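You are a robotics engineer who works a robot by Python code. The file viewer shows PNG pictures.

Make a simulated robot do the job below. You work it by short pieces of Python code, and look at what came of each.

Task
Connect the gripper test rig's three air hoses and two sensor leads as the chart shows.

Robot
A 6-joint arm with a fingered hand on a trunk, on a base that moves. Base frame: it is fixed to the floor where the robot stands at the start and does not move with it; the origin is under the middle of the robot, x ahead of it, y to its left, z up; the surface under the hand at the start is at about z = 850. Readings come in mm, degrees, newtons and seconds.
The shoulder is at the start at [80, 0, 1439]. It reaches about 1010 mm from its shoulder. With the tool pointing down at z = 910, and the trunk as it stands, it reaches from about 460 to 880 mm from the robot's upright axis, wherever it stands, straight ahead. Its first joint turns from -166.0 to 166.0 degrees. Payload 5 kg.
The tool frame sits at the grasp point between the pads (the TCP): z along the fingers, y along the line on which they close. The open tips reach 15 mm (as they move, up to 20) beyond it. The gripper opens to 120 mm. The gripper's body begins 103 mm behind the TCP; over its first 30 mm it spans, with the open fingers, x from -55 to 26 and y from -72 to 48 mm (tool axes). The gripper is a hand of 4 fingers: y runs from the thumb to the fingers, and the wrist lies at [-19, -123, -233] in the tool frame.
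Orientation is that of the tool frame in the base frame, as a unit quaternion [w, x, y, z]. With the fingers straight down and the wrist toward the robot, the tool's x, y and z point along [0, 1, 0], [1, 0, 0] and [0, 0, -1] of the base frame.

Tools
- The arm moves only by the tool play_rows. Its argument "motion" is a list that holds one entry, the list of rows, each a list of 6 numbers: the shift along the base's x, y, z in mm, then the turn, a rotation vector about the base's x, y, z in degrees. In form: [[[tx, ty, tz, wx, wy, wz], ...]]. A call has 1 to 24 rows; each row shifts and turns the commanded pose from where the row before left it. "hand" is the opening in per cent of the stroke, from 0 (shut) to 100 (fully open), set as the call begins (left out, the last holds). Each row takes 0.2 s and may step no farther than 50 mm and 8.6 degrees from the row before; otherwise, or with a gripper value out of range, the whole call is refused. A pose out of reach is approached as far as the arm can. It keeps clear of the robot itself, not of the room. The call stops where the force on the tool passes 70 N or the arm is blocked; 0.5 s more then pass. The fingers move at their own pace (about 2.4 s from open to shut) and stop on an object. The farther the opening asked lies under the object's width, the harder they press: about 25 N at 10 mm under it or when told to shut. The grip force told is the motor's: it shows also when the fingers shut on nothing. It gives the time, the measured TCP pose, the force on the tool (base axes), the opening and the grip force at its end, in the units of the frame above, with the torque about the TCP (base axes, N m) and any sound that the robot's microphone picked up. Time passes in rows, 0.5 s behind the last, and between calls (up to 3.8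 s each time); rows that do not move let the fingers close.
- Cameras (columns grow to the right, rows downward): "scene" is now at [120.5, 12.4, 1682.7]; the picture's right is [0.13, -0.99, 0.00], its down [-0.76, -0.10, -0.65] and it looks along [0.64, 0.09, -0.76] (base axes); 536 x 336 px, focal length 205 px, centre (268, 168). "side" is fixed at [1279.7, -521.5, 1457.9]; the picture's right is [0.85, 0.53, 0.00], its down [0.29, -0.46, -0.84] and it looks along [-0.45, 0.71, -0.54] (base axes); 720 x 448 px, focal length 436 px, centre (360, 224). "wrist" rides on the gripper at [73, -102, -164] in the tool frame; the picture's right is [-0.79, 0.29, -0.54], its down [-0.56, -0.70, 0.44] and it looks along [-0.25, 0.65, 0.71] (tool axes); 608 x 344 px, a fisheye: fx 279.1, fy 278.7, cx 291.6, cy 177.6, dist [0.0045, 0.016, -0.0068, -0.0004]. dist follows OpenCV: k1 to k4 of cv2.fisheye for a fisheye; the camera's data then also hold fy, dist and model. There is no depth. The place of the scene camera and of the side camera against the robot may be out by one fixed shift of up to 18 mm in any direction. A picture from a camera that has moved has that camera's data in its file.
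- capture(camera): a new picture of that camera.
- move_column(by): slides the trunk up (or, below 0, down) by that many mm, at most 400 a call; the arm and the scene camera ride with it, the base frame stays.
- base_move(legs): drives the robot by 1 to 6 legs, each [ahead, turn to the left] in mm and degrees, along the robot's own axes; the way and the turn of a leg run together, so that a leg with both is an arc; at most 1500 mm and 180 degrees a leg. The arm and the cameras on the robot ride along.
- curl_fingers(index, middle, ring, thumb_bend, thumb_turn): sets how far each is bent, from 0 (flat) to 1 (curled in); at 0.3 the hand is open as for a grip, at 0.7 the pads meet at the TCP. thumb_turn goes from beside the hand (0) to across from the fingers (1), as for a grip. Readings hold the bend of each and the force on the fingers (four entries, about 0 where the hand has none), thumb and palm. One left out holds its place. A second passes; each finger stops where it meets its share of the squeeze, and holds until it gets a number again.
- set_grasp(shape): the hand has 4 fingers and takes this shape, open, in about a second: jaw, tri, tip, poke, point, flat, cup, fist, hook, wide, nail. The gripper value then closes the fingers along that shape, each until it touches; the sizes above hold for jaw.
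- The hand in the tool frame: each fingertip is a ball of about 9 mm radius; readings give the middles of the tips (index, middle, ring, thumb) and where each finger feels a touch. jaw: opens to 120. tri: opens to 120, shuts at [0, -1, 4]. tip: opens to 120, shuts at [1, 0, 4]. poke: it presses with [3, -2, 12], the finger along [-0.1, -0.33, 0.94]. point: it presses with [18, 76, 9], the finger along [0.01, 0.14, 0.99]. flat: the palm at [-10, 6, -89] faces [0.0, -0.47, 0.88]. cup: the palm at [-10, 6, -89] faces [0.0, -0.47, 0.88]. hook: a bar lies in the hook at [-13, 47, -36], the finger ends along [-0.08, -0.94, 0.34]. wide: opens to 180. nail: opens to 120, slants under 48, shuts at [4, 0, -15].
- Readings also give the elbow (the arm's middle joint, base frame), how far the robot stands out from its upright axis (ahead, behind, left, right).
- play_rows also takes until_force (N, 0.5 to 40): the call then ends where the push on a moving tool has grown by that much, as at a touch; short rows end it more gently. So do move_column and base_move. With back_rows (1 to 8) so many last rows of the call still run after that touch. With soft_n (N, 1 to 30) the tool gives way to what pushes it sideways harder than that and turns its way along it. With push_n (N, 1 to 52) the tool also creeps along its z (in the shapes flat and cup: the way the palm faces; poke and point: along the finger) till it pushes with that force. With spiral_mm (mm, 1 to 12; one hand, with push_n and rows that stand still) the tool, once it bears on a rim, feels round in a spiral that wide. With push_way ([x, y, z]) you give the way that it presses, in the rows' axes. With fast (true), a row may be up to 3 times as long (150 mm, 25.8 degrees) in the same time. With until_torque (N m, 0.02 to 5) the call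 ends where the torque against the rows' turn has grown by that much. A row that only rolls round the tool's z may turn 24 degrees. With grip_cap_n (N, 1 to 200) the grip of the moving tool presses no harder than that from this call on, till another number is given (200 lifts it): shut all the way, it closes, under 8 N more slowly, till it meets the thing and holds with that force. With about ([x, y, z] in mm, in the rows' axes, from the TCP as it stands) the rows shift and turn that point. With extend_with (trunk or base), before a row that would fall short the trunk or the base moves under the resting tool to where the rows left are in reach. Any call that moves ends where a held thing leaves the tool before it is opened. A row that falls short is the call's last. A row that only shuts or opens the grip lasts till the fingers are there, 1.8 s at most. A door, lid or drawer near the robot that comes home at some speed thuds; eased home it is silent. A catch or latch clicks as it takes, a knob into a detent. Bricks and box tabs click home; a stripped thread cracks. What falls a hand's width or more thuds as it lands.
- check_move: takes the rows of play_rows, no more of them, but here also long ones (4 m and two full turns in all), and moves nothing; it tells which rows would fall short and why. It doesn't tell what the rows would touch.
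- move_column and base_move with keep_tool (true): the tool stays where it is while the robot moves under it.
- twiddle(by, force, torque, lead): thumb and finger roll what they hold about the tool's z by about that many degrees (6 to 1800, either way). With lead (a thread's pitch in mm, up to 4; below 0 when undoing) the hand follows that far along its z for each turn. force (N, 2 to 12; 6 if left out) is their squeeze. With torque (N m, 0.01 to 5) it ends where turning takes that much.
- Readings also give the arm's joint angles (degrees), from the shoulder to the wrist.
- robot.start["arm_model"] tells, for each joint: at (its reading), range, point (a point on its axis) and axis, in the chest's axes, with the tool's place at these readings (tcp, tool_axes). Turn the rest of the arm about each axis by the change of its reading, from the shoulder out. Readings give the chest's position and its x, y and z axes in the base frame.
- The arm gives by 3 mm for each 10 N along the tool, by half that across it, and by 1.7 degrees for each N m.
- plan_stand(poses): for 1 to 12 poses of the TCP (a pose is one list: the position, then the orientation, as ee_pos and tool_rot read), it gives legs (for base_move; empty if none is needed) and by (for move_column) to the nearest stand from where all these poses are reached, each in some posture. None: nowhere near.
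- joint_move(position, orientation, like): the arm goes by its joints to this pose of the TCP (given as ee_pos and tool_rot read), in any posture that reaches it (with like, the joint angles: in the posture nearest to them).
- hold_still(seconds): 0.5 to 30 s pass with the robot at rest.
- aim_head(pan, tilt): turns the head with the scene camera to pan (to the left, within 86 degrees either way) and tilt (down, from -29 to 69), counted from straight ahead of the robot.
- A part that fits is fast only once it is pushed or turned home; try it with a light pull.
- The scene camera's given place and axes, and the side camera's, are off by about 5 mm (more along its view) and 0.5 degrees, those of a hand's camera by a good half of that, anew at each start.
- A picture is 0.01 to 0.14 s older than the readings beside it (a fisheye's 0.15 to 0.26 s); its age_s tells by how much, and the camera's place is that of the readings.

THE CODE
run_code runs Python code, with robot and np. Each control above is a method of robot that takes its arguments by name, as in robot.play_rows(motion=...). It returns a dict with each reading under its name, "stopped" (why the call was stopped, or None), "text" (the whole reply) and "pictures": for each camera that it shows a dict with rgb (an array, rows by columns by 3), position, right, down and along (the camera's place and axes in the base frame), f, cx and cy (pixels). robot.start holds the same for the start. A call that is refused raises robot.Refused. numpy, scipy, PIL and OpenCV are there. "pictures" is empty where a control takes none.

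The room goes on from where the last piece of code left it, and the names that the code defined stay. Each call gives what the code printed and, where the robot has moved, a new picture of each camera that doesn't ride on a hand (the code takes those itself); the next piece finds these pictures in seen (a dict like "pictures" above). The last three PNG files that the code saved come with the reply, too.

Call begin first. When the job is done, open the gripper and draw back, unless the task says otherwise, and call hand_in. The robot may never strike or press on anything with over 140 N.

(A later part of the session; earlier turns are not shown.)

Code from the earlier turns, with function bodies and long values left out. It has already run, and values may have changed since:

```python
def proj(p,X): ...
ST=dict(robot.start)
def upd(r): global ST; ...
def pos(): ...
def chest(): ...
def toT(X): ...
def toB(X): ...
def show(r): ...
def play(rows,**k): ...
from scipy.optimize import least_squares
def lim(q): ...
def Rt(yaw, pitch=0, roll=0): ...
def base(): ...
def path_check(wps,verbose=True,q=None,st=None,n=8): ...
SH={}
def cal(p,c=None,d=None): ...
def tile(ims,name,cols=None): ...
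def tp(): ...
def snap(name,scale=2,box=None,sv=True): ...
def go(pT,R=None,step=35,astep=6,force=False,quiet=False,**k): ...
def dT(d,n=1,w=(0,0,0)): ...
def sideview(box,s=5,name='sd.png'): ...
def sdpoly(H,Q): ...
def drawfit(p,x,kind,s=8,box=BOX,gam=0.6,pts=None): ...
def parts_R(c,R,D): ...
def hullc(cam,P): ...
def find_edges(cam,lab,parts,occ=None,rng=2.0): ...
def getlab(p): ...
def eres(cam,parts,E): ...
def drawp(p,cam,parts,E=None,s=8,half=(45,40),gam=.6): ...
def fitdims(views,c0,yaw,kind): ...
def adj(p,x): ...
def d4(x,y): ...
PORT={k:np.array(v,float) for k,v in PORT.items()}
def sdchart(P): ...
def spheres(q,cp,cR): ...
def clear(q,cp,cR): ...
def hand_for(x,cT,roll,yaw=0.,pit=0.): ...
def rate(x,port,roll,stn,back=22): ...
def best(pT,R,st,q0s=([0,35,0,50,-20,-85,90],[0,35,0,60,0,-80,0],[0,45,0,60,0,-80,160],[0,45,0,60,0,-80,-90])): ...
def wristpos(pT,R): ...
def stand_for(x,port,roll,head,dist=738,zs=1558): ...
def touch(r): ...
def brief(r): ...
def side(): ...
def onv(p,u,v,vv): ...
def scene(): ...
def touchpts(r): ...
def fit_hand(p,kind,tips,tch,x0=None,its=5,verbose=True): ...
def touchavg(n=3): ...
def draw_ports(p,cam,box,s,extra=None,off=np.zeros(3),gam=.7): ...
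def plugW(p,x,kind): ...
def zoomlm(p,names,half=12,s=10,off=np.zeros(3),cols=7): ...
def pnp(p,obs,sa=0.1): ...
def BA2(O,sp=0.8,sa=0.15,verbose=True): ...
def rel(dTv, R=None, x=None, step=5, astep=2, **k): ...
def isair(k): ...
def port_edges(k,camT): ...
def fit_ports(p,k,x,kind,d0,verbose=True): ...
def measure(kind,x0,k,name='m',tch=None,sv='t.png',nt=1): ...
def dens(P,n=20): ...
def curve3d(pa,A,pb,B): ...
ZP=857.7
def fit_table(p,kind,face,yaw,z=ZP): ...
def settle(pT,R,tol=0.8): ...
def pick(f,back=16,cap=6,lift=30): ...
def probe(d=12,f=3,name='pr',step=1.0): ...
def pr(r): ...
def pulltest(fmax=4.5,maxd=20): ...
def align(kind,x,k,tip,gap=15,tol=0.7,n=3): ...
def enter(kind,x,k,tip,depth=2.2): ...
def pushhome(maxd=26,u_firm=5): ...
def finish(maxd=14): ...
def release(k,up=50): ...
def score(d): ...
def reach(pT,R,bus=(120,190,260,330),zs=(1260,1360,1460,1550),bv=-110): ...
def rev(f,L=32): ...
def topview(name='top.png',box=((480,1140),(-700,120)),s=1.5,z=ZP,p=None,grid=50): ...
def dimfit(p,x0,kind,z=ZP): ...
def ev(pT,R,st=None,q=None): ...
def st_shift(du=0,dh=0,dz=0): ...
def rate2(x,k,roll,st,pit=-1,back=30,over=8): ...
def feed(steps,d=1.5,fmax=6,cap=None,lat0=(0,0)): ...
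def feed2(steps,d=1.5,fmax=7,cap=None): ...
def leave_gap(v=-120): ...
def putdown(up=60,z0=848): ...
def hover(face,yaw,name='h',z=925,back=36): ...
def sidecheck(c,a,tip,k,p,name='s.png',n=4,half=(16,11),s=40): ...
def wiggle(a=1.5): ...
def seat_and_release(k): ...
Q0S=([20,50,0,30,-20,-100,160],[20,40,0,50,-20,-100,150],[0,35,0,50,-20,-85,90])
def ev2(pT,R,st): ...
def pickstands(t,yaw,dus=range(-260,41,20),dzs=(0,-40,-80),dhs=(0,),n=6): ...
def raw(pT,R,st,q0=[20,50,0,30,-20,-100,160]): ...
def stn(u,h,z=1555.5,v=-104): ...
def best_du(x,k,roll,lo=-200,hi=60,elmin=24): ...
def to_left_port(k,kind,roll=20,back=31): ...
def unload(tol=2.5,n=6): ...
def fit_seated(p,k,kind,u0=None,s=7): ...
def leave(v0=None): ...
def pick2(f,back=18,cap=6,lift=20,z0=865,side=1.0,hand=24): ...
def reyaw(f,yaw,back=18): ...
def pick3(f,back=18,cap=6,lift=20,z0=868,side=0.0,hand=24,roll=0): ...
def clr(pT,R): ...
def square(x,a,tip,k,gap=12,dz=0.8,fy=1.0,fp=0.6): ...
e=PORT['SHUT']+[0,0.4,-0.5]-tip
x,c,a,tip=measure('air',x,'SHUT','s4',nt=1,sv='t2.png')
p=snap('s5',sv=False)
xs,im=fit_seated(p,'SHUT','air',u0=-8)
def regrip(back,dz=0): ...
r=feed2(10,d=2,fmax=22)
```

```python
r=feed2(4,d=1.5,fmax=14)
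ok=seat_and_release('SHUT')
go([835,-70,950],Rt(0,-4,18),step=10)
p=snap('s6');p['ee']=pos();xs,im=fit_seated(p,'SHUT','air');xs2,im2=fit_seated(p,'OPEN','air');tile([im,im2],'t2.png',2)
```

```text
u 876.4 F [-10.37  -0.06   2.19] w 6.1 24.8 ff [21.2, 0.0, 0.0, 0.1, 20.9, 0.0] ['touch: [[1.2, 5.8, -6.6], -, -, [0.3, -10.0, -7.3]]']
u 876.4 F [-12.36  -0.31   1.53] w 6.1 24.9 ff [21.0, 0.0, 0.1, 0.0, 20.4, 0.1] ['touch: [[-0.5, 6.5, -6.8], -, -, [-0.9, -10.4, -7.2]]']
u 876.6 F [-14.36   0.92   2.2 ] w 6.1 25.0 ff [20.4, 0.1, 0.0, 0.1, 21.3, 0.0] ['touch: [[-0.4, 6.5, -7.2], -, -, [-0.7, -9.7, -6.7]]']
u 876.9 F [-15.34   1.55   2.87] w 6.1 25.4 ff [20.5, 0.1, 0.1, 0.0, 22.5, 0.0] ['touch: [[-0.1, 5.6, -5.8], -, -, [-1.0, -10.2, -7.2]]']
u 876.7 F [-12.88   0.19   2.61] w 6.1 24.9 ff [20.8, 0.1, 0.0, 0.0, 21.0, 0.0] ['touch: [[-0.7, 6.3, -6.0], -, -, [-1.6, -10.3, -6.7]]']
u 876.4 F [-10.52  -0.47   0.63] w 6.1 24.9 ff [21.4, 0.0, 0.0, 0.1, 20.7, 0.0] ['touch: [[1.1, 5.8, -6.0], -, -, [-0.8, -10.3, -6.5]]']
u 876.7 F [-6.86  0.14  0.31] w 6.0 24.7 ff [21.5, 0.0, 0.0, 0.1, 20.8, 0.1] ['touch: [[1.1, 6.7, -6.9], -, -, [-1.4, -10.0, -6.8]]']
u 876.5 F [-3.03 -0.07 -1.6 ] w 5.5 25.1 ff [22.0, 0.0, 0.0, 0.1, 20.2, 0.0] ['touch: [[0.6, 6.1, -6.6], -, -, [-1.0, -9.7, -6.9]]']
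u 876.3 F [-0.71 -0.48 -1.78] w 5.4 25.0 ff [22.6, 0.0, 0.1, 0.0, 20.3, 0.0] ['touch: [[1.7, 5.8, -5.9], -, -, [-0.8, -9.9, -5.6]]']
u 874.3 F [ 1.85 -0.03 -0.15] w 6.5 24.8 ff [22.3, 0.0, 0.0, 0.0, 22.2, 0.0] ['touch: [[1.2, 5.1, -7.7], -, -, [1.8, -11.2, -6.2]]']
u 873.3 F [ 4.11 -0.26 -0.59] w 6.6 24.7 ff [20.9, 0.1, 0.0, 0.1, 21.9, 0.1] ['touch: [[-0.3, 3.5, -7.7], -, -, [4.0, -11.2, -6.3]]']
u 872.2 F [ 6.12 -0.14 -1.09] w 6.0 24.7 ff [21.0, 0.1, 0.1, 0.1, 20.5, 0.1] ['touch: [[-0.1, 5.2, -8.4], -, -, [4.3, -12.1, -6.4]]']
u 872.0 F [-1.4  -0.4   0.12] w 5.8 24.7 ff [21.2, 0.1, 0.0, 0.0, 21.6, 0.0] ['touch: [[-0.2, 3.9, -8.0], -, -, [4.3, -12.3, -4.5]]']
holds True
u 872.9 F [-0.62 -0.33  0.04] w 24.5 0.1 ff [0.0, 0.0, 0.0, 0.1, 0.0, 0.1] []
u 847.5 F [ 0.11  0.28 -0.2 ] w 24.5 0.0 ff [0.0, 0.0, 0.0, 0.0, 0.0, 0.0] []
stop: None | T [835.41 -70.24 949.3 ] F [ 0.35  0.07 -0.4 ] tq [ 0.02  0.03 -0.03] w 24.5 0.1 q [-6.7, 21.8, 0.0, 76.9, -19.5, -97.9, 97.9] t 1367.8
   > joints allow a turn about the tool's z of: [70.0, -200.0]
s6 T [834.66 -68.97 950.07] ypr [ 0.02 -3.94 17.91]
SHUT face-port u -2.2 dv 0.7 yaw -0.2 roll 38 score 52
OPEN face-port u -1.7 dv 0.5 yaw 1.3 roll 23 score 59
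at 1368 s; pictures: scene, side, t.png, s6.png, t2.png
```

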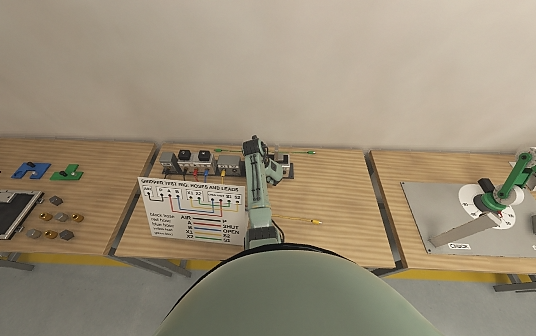

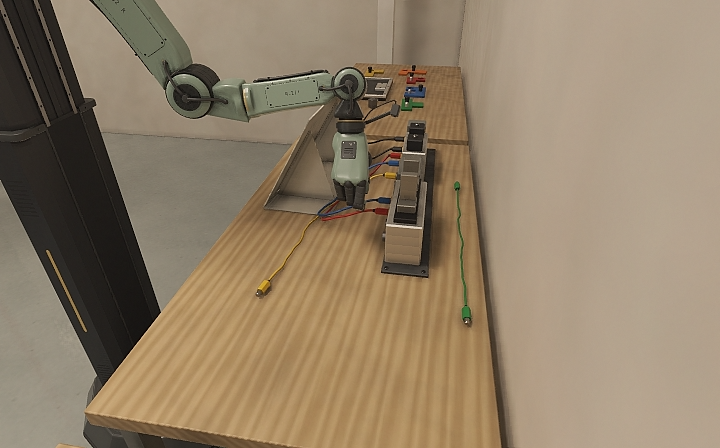

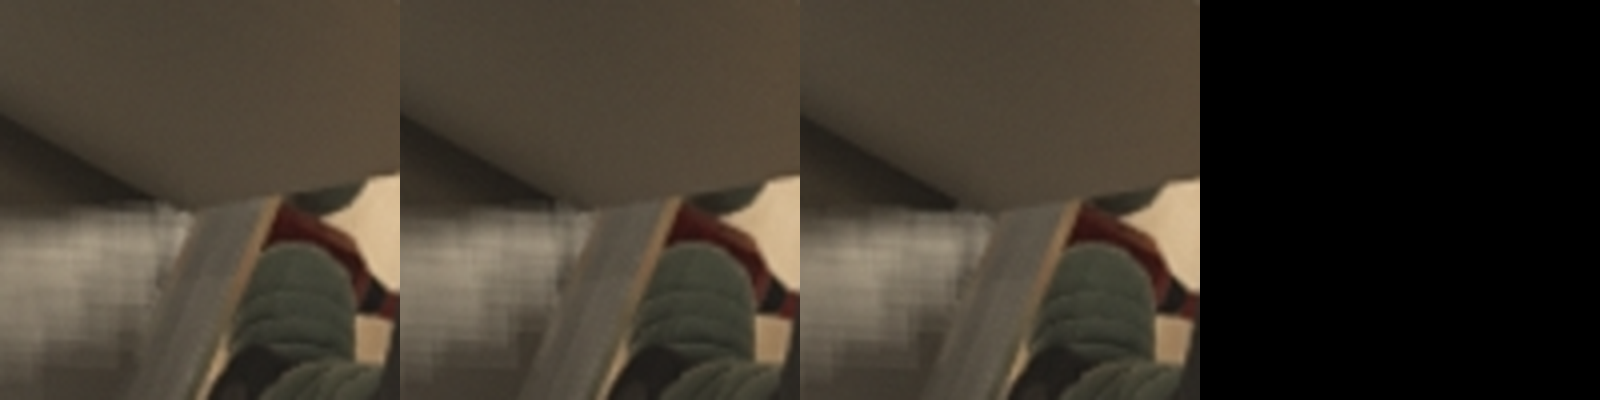

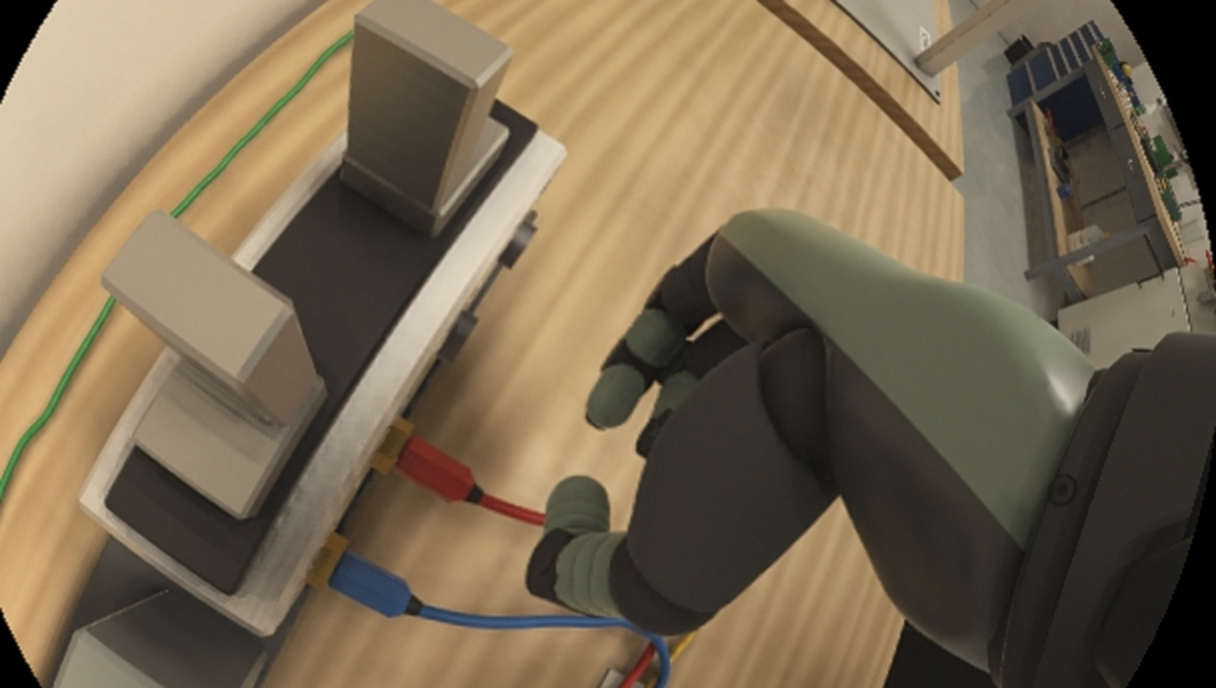

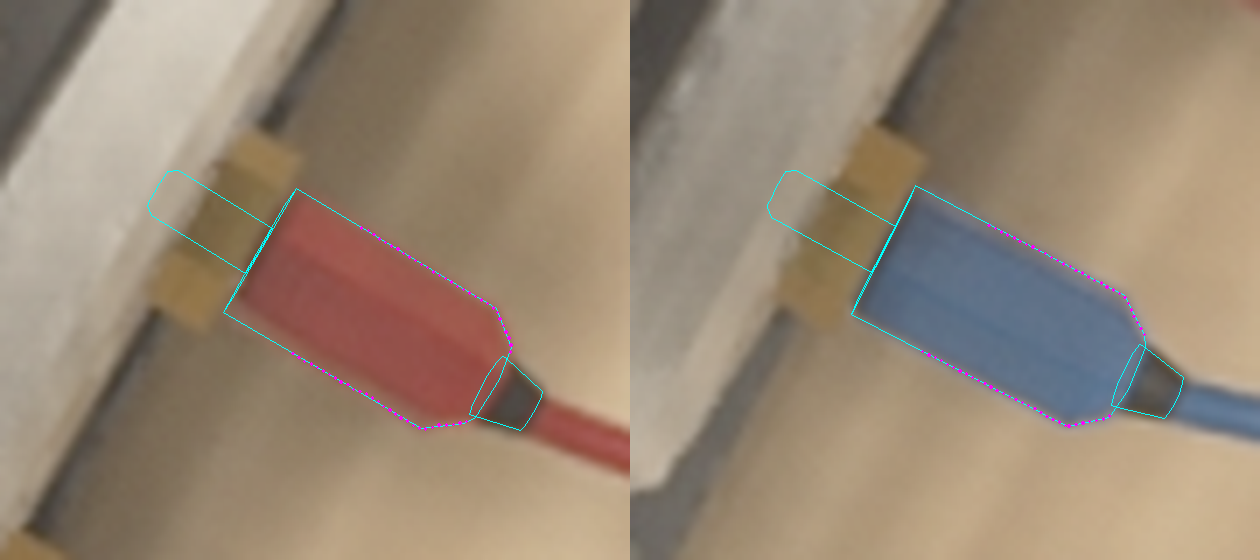

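```python
go([820,-150,975],Rt(5,-4,18),step=20,quiet=True);go([800,-330,1000],Rt(10,-10,15),step=25)
topview('top.png',box=((800,1160),(-560,300)),s=1.6)
print(base(),toT(chest()[0]),ST['stands out'] if 'stands out' in ST else [k for k in ST])
def full(pT,R,st):
    q=best(pT,R,st,Q0S)
    if q is None: return None
    c=clear(q,*st);return dict(lim=round(float(lim(q))),q=q.round().astype(int).tolist(),**{k:v for k,v in c.items() if k in('wall','table','rig','chart')})
for yaw,pit,ro in ((0,-25,0),(0,-25,12),(10,-22,8),(20,-20,5)):
  for du in (90,130):
    for dz in (0,-100,-170):
        print(yaw,pit,ro,du,dz,full([1105,-320,849],Rt(yaw,pit,ro),st_shift(du,0,dz)))
```

```text
stop: None | T [ 799.39 -334.37  999.3 ] F [-0.04 -0.09 -0.8 ] tq [ 0.02 -0.03  0.02] w 24.5 0.1 q [23.7, 16.5, 0.0, 91.9, -14.5, -89.3, 60.5] t 1371.8
   > joints allow a turn about the tool's z of: [60.0, -160.0]
[ 195.84 -114.89    2.1 ] [ 196.11 -109.81 1557.6 ] [641.0, 296.0, 338.0, 338.0]
0 -25 0 90 0 None
0 -25 0 90 -100 {'lim': 17, 'q': [11, 48, 0, 19, -47, -48, 116], 'chart': (119, 'elbow'), 'wall': (7, 'cam'), 'table': (13, 'curled'), 'rig': (18, 'fore')}
0 -25 0 90 -170 {'lim': 46, 'q': [11, 40, 0, 48, -37, -64, 100], 'chart': (88, 'upper'), 'wall': (7, 'cam'), 'table': (13, 'curled'), 'rig': (13, 'fore')}
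0 -25 0 130 0 None
0 -25 0 130 -100 {'lim': 45, 'q': [12, 34, 0, 47, -40, -58, 104], 'chart': (87, 'upper'), 'wall': (7, 'cam'), 'table': (13, 'curled'), 'rig': (13, 'fore')}
0 -25 0 130 -170 {'lim': 47, 'q': [12, 32, 0, 63, -36, -68, 95], 'chart': (82, 'upper'), 'wall': (7, 'cam'), 'table': (13, 'curled'), 'rig': (12, 'fore')}
0 -25 12 90 0 None
0 -25 12 90 -100 {'lim': 24, 'q': [15, 47, 0, 26, -28, -50, 102], 'chart': (135, 'upper'), 'wall': (7, 'cam'), 'table': (3, 'curled'), 'rig': (60, 'fore')}
0 -25 12 90 -170 {'lim': 47, 'q': [15, 41, 0, 49, -23, -66, 93], 'chart': (109, 'upper'), 'wall': (7, 'cam'), 'table': (3, 'curled'), 'rig': (53, 'fore')}
0 -25 12 130 0 None
0 -25 12 130 -100 {'lim': 47, 'q': [16, 35, 0, 49, -24, -59, 95], 'chart': (107, 'upper'), 'wall': (7, 'cam'), 'table': (3, 'curled'), 'rig': (54, 'fore')}
0 -25 12 130 -170 {'lim': 44, 'q': [16, 34, 0, 63, -22, -71, 90], 'chart': (101, 'upper'), 'wall': (7, 'cam'), 'table': (3, 'curled'), 'rig': (50, 'fore')}
10 -22 8 90 0 None
10 -22 8 90 -100 {'lim': 27, 'q': [15, 46, 0, 29, -27, -48, 89], 'chart': (134, 'upper'), 'wall': (11, 'cam'), 'table': (9, 'curled'), 'rig': (64, 'fore')}
10 -22 8 90 -170 {'lim': 48, 'q': [15, 41, 0, 50, -22, -63, 81], 'chart': (111, 'upper'), 'wall': (11, 'cam'), 'table': (9, 'curled'), 'rig': (58, 'fore')}
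10 -22 8 130 0 None
10 -22 8 130 -100 {'lim': 48, 'q': [16, 35, 0, 50, -23, -57, 83], 'chart': (109, 'upper'), 'wall': (11, 'cam'), 'table': (9, 'curled'), 'rig': (58, 'fore')}
10 -22 8 130 -170 {'lim': 47, 'q': [16, 33, 0, 64, -21, -68, 77], 'chart': (104, 'upper'), 'wall': (11, 'cam'), 'table': (9, 'curled'), 'rig': (55, 'fore')}
20 -20 5 90 0 None
20 -20 5 90 -100 {'lim': 30, 'q': [16, 44, 0, 32, -24, -45, 76], 'chart': (133, 'upper'), 'wall': (2, 'index'), 'table': (13, 'index'), 'rig': (70, 'wrist')}
20 -20 5 90 -170 {'lim': 50, 'q': [16, 40, 0, 52, -20, -60, 68], 'chart': (115, 'upper'), 'wall': (2, 'index'), 'table': (13, 'index'), 'rig': (66, 'fore')}
20 -20 5 130 0 None
20 -20 5 130 -100 {'lim': 50, 'q': [17, 33, 0, 52, -20, -53, 70], 'chart': (113, 'upper'), 'wall': (2, 'index'), 'table': (13, 'index'), 'rig': (66, 'fore')}
20 -20 5 130 -170 {'lim': 50, 'q': [17, 32, 0, 65, -18, -65, 65], 'chart': (107, 'upper'), 'wall': (2, 'index'), 'table': (13, 'index'), 'rig': (59, 'fore')}
at 1372 s; pictures: scene, side, top.png
```

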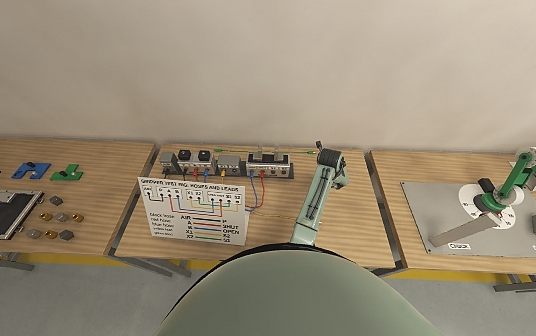

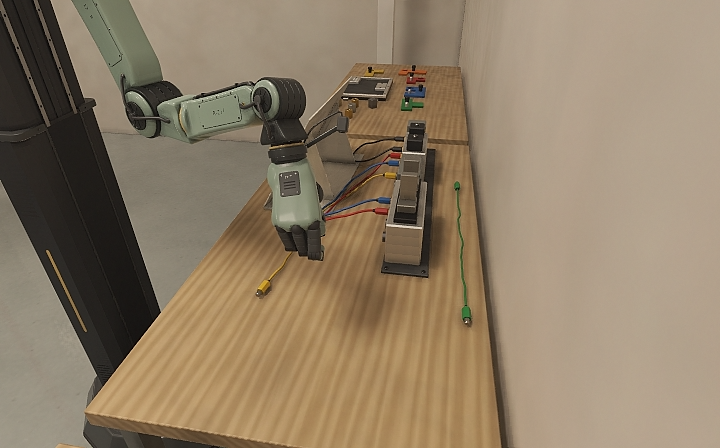

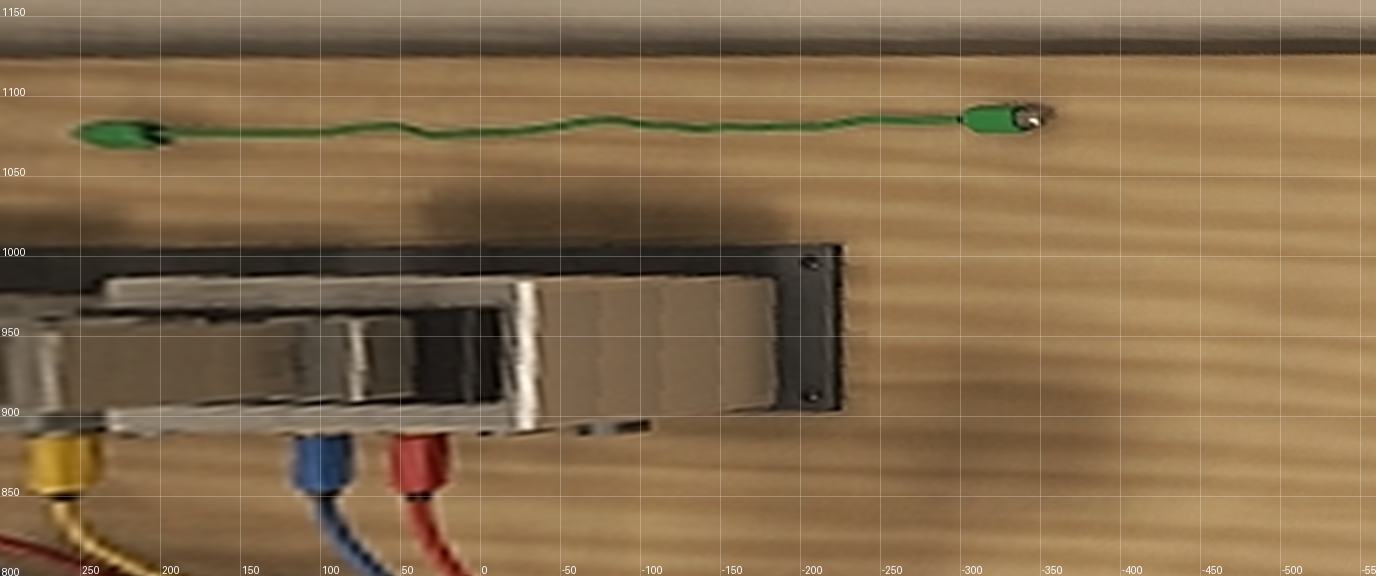

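```python
st=st_shift(110,0,-130)
for yaw,pit,ro in ((5,-27,3),(5,-30,0),(8,-28,0)):
    print(yaw,pit,ro,full([1112,-320,849],Rt(yaw,pit,ro),st))
wps=[([990,-340,960],Rt(5,-22,5)),([1085,-325,900],Rt(5,-28,2))]
r=upd(robot.base_move(legs=[[110,0]]));show(r);print(base())
r=upd(robot.move_column(by=-130,keep_tool=True));show(r)
print(path_check(wps))
```

```text
5 -27 3 {'lim': 48, 'q': [13, 36, 0, 50, -32, -56, 95], 'chart': (98, 'upper'), 'wall': (13, 'index'), 'table': (8, 'curled'), 'rig': (33, 'fore')}
5 -30 0 {'lim': 49, 'q': [13, 34, 0, 51, -37, -53, 99], 'chart': (94, 'upper'), 'wall': (14, 'index'), 'table': (7, 'curled'), 'rig': (19, 'wrist')}
8 -28 0 {'lim': 50, 'q': [13, 34, 0, 52, -34, -53, 94], 'chart': (97, 'upper'), 'wall': (12, 'index'), 'table': (10, 'curled'), 'rig': (26, 'wrist')}
stop: None | T [ 907.2  -328.36  999.4 ] F [-0.46  0.19  0.4 ] tq [-0.   -0.03  0.  ] w 24.5 0.0 q [23.7, 16.4, 0.0, 92.0, -14.6, -89.4, 60.5] t 1373.2
[ 307.4  -102.43    2.4 ]
stop: None | T [ 908.55 -328.49  999.2 ] F [ 0.1  1.8 -0.5] tq [ 0.04 -0.01 -0.02] w 24.5 0.0 q [23.7, 23.1, 0.0, 104.9, -15.4, -108.2, 55.5] t 1375.6
  wp [ 990 -340  960] q [19, 22, 0, 94, -23, -85, 73] lim 9.7 err 0.0 {'chart': (118, 'upper'), 'wall': (120, 'cam'), 'table': (123, 'curled'), 'rig': (106, 'thumb'), 'next': (344, 'palm'), 'plugs': (222, 'elbow')}
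  wp [1085 -325  900] q [14, 29, 0, 68, -29, -65, 88] lim 9.7 err 0.0 {'chart': (100, 'upper'), 'wall': (40, 'index'), 'table': (59, 'curled'), 'rig': (47, 'wrist'), 'next': (344, 'palm'), 'plugs': (174, 'fore')}
True
at 1376 s; pictures: scene, side
```

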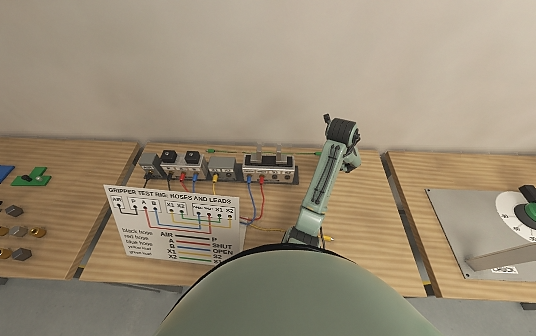

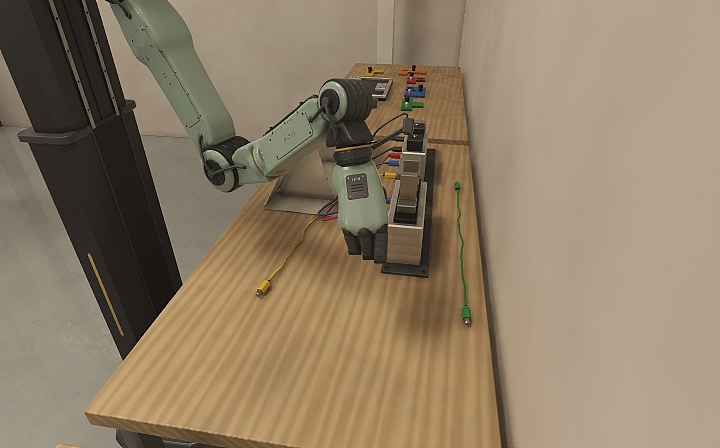

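```python
for w in wps: go(*w,step=20,quiet=True,hand=0,grip_cap_n=5)
p=snap('g1');f,im=fit_table(p,'sen',(1086,-335),-90);im.save('t.png');sideview((380,170,540,350),5)
```

```text
g1 T [1082.25 -325.13  902.28] ypr [  5.   -27.85   1.92]
table fit [1084.14 -336.22  -94.82] ee-cam [ 0.28 -1.18 -0.68]
at 1379 s; pictures: scene, side, g1.png, t.png, sd.png
```

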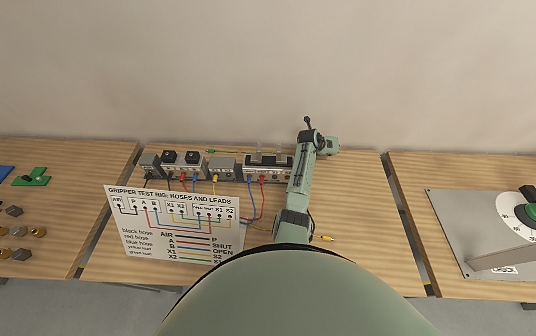

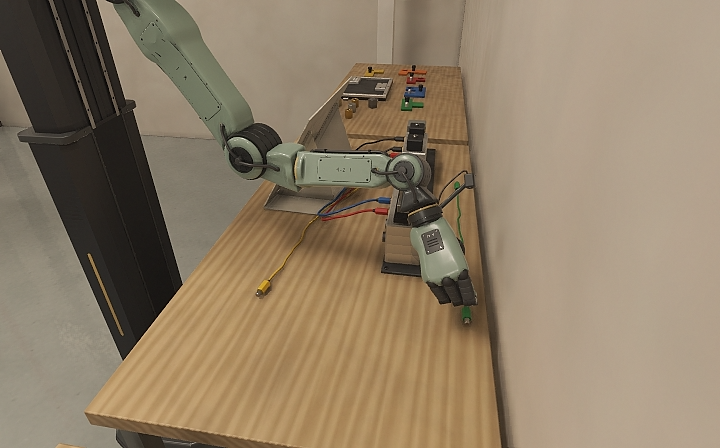

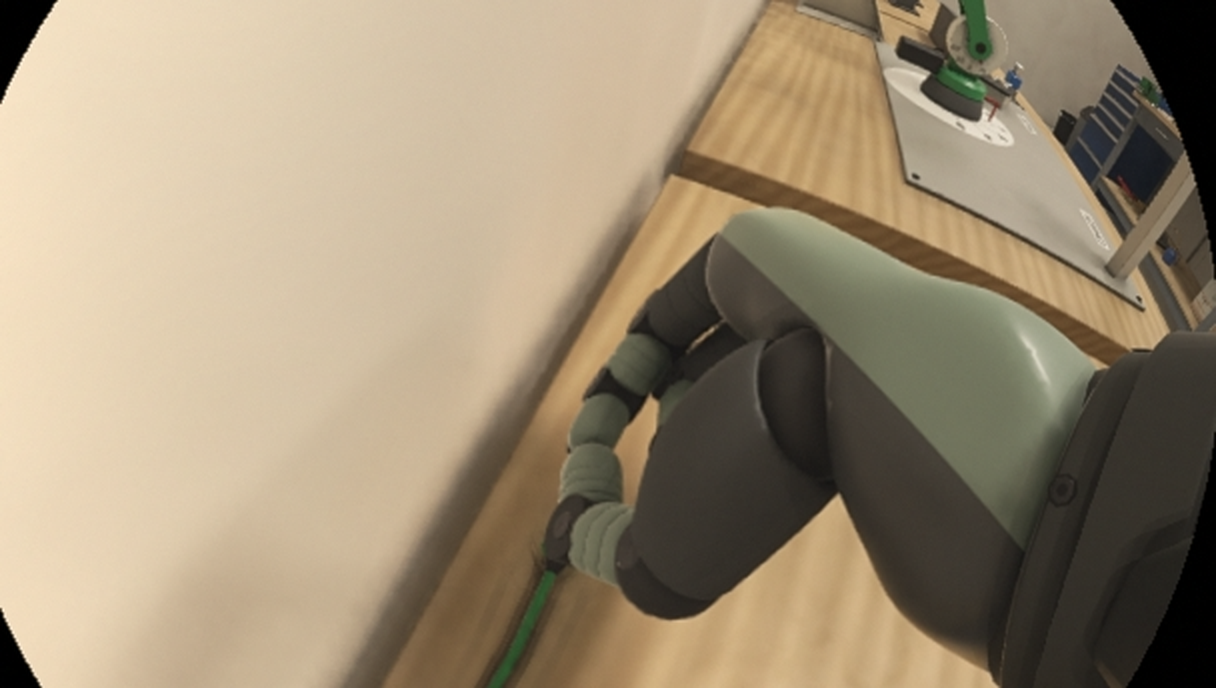

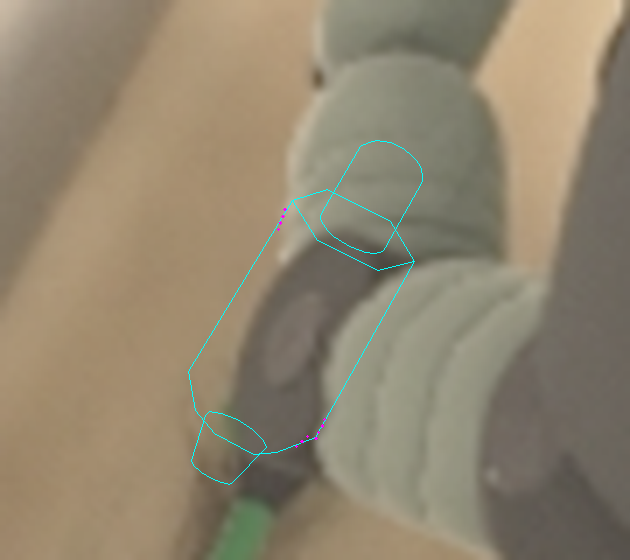

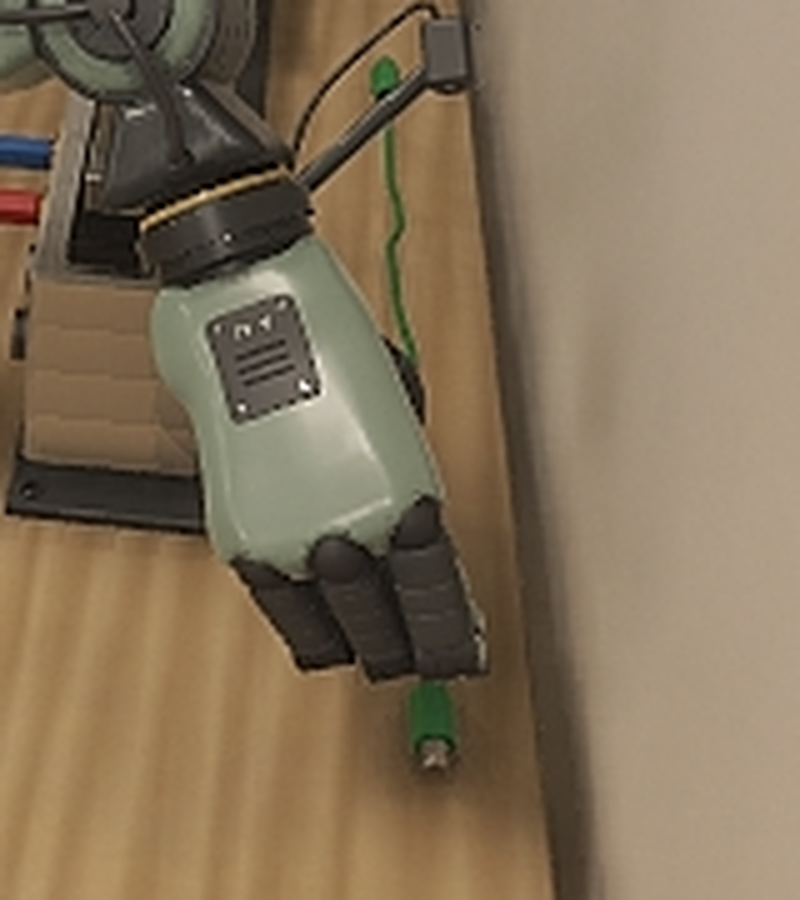

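```python
def onplane(p,uv,z=ZP):
    cam=cal(p) if 'tp' in p else p
    f_=lambda X:proj(cam,toB(np.array([X[0],X[1],z])))-np.array(uv)
    return least_squares(f_,toT(p['tp'])[:2] if 'tp' in p else [800,-200]).x
print(onplane(p,(547/2-.5,570/2-.5),856),onplane(p,(495/2-.5,686/2-.5),853), 'edge',onplane(p,(500/2,472/2),850.5))
R=Rt(5,-28,0)
go([1110,-322,885],R,step=8,quiet=True,until_force=4);settle([1110,-322,885],R)
r=play(dT([0,0,-40],16),until_force=2.5);show(r)
p=snap('g2');sideview((380,170,540,350),5)
```

```text
[1082.89 -297.84] [1081.87 -243.84] edge [1122.17 -334.03]
stop: None | T [1111.16 -320.95  845.3 ] F [0.08 0.18 1.  ] tq [-0.01  0.02  0.01] w 0.0 5.4 q [12.8, 34.7, 0.0, 48.8, -36.8, -53.2, 98.5] t 1386.0
   > joints allow a turn about the tool's z of: [30.0, -50.0]
g2 T [1109.84 -320.91  845.14] ypr [  5.12 -28.05  -0.02]
at 1387 s; pictures: scene, side, g2.png, sd.png
```

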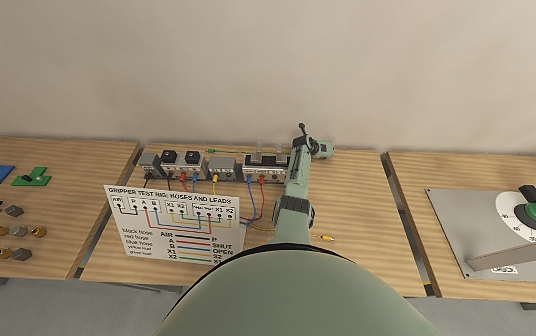

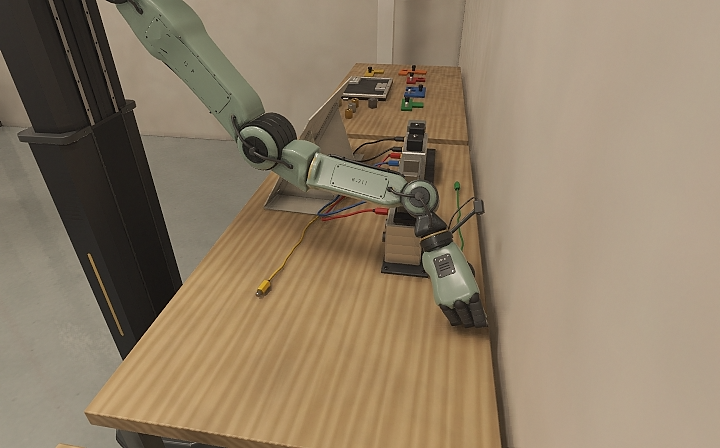

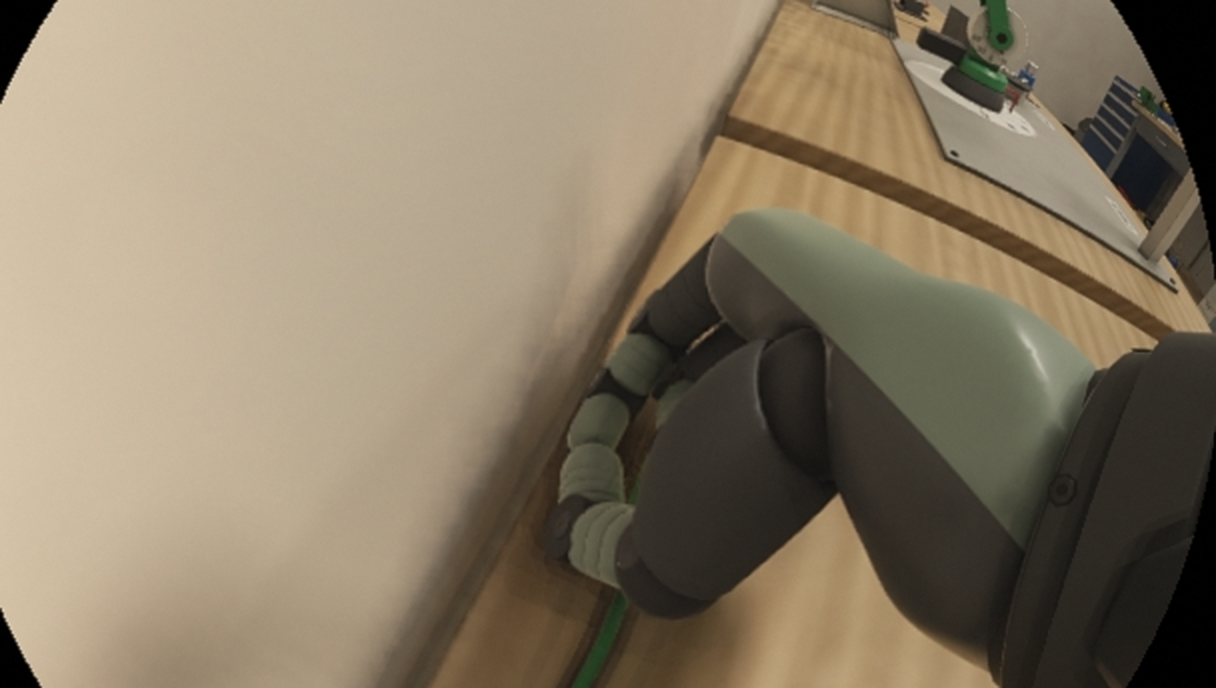

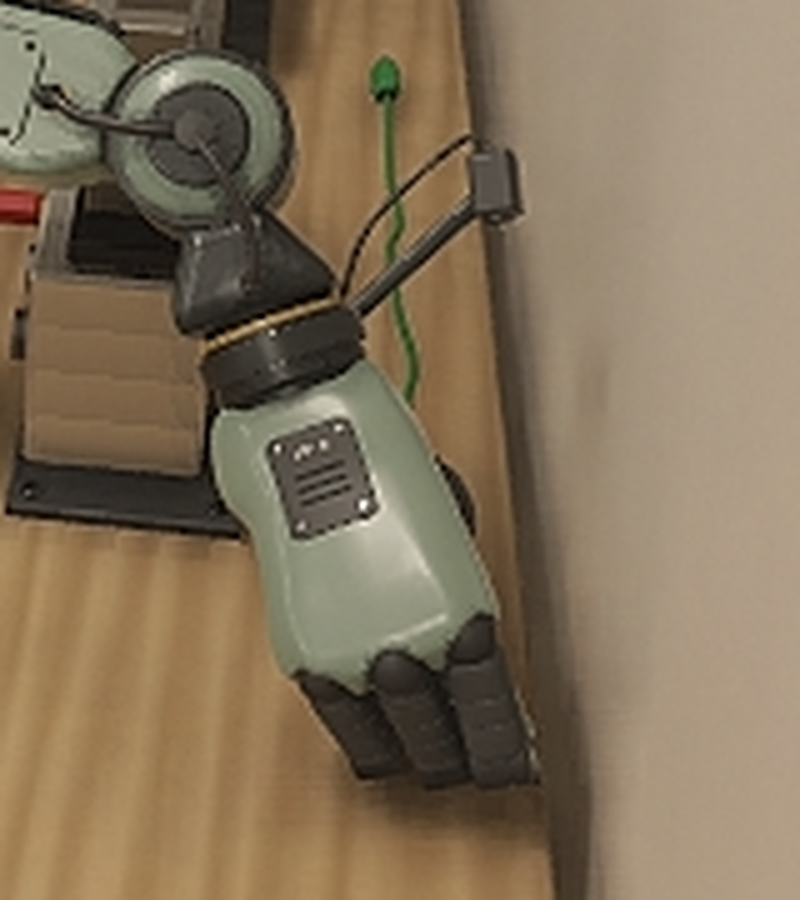

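```python
R=Rt(5,-28,0)
print(path_check([([1040,-324,846.5],R),([1048,-335,900],R),([1000,-370,960],Rt(30,-10,0))]))
go([1040,-324,846.5],R,step=5,until_force=6)
go([1047,-326,850],R,step=5,quiet=True);go([1048,-335,900],R,step=15,quiet=True);go([1000,-370,960],Rt(30,-10,0),step=20,quiet=True,hand=24)
p=snap('g3');topview('top.png',box=((800,1160),(-560,300)),s=1.6)
```

```text
wp [1040. -324.  846.] q [14, 22, 0, 70, -33, -60, 91] lim 50.2 err 0.0 {'chart': (95, 'upper'), 'wall': (24, 'index'), 'table': (7, 'curled'), 'rig': (20, 'wrist'), 'next': (367, 'index'), 'plugs': (143, 'fore')}
  wp [1048 -335  900] q [15, 23, 0, 77, -30, -66, 85] lim 49.0 err 0.0 {'chart': (95, 'upper'), 'wall': (24, 'index'), 'table': (7, 'curled'), 'rig': (20, 'wrist'), 'next': (356, 'index'), 'plugs': (143, 'fore')}
  wp [1000 -370  960] q [23, 26, 0, 89, -16, -80, 40] lim 35.4 err 0.0 {'chart': (95, 'upper'), 'wall': (24, 'index'), 'table': (7, 'curled'), 'rig': (20, 'wrist'), 'next': (312, 'curled'), 'plugs': (143, 'fore')}
True
stop: None | T [1041.13 -324.09  847.2 ] F [ 0.51 -0.86  0.5 ] tq [ 0.03 -0.   -0.02] w 0.0 4.5 q [14.5, 21.9, 0.0, 70.5, -32.6, -59.6, 90.8] t 1389.9
   > joints allow a turn about the tool's z of: [80.0, -50.0]
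g3 T [ 999.11 -369.31  960.44] ypr [30.01 -9.92  0.43]
at 1394 s; pictures: scene, side, g3.png, top.png
```

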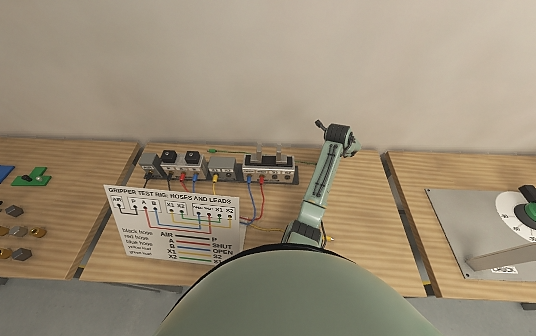

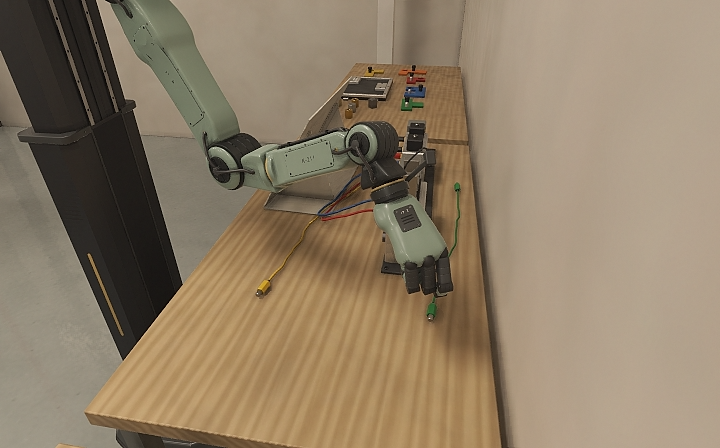

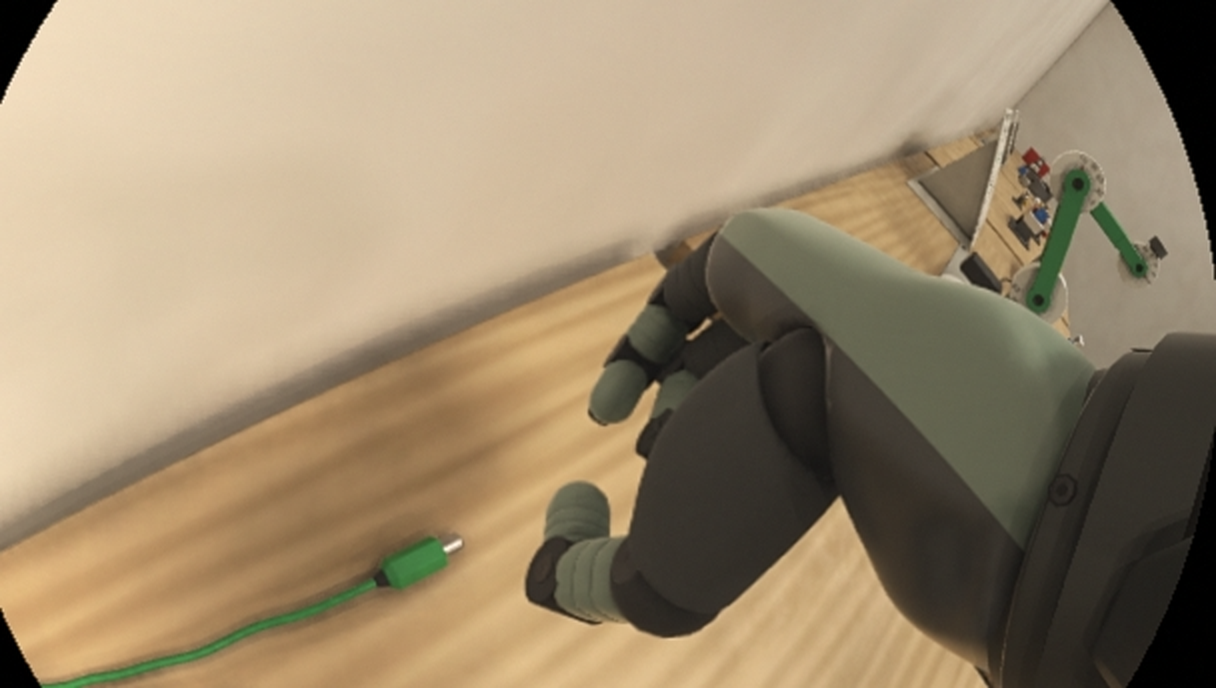

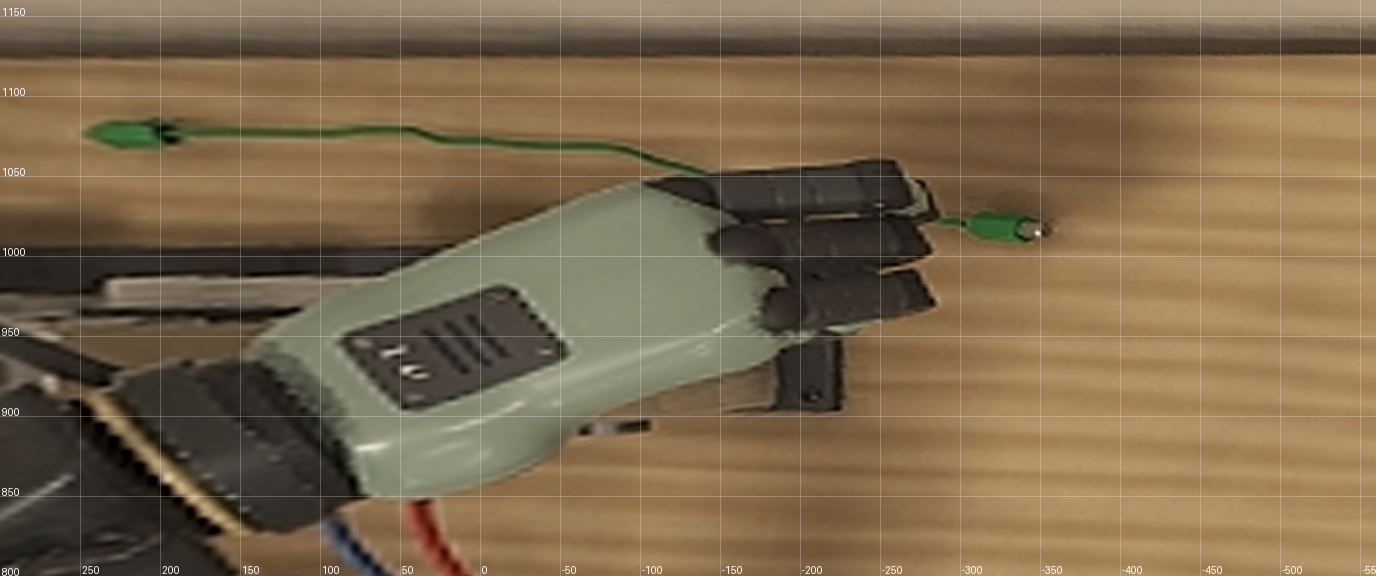

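```python
f,im=fit_table(p,'sen',(1016,-336),-96)
g=rev(f);print(g)
a=np.array([np.cos(np.radians(g[2])),np.sin(np.radians(g[2]))])
go([*(g[:2]-a*45),920],Rt(g[2]),step=20,quiet=True,hand=24)
p=snap('g4');f,im=fit_table(p,'sen',f[:2],f[2]);im.save('t.png');g=rev(f);print(g)
wps=[([1018,-325,846],Rt(g[2])),([1015,-420,900],Rt(85,4)),([1005,-570,1020],Rt(85,12)),([985,-720,1170],Rt(82,22)),([860,-680,1080],Rt(65,15)),([750,-600,950],Rt(40,5)),([690,-555,870],Rt(25,0)),([690,-555,847],Rt(25,0))]
print(path_check(wps))
```

```text
table fit [1013.66 -335.89  -95.48] ee-cam [-1.51 -0.29  0.16]
[1015.96 -304.18   84.52]
g4 T [1012.45 -351.1   919.3 ] ypr [84.63  0.08 -0.24]
table fit [1011.87 -336.97  -95.86] ee-cam [-0.05  1.57  1.2 ]
[1015.11 -304.35   84.14]
  wp [1018 -325  846] q [27, 26, 0, 69, 13, -61, -21] lim 44.1 err 0.0 {'chart': (147, 'upper'), 'wall': (48, 'index'), 'table': (11, 'index'), 'rig': (51, 'cam'), 'next': (348, 'wrist'), 'plugs': (187, 'cam')}
  wp [1015 -420  900] q [34, 33, 0, 68, 14, -66, -30] lim 44.1 err 0.0 {'chart': (147, 'upper'), 'wall': (48, 'index'), 'table': (11, 'index'), 'rig': (51, 'cam'), 'next': (282, 'curled'), 'plugs': (187, 'cam')}
  wp [1005 -570 1020] q [43, 47, 0, 62, 13, -72, -40] lim 42.9 err 0.0 {'chart': (147, 'upper'), 'wall': (48, 'index'), 'table': (11, 'index'), 'rig': (51, 'cam'), 'next': (140, 'curled'), 'plugs': (187, 'cam')}
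  wp [ 985 -720 1170] q [50, 67, 0, 44, 9, -70, -47] lim 41.8 err 0.0 {'chart': (147, 'upper'), 'wall': (48, 'index'), 'table': (11, 'index'), 'rig': (51, 'cam'), 'next': (-1, 'curled'), 'plugs': (187, 'cam')}
  wp [ 860 -680 1080] q [54, 44, 0, 78, 5, -83, -31] lim 32.5 err 0.0 {'chart': (147, 'upper'), 'wall': (48, 'index'), 'table': (11, 'index'), 'rig': (51, 'cam'), 'next': (-1, 'curled'), 'plugs': (187, 'cam')}
  wp [ 750 -600  950] q [57, 20, 0, 98, -1, -80, -7] lim 32.1 err 0.0 {'chart': (147, 'upper'), 'wall': (48, 'index'), 'table': (11, 'index'), 'rig': (51, 'cam'), 'next': (-1, 'curled'), 'plugs': (187, 'cam')}
  wp [ 690 -555  870] q [59, 7, 0, 102, -6, -72, 9] lim 32.1 err 0.0 {'chart': (147, 'upper'), 'wall': (48, 'index'), 'table': (11, 'index'), 'rig': (51, 'cam'), 'next': (-1, 'curled'), 'plugs': (187, 'cam')}
  wp [ 690 -555  847] q [59, 6, 0, 98, -6, -68, 9] lim 32.1 err 0.0 {'chart': (147, 'upper'), 'wall': (48, 'index'), 'table': (11, 'index'), 'rig': (51, 'cam'), 'next': (-1, 'curled'), 'plugs': (187, 'cam')}
False
at 1397 s; pictures: scene, side, g4.png, t.png
```

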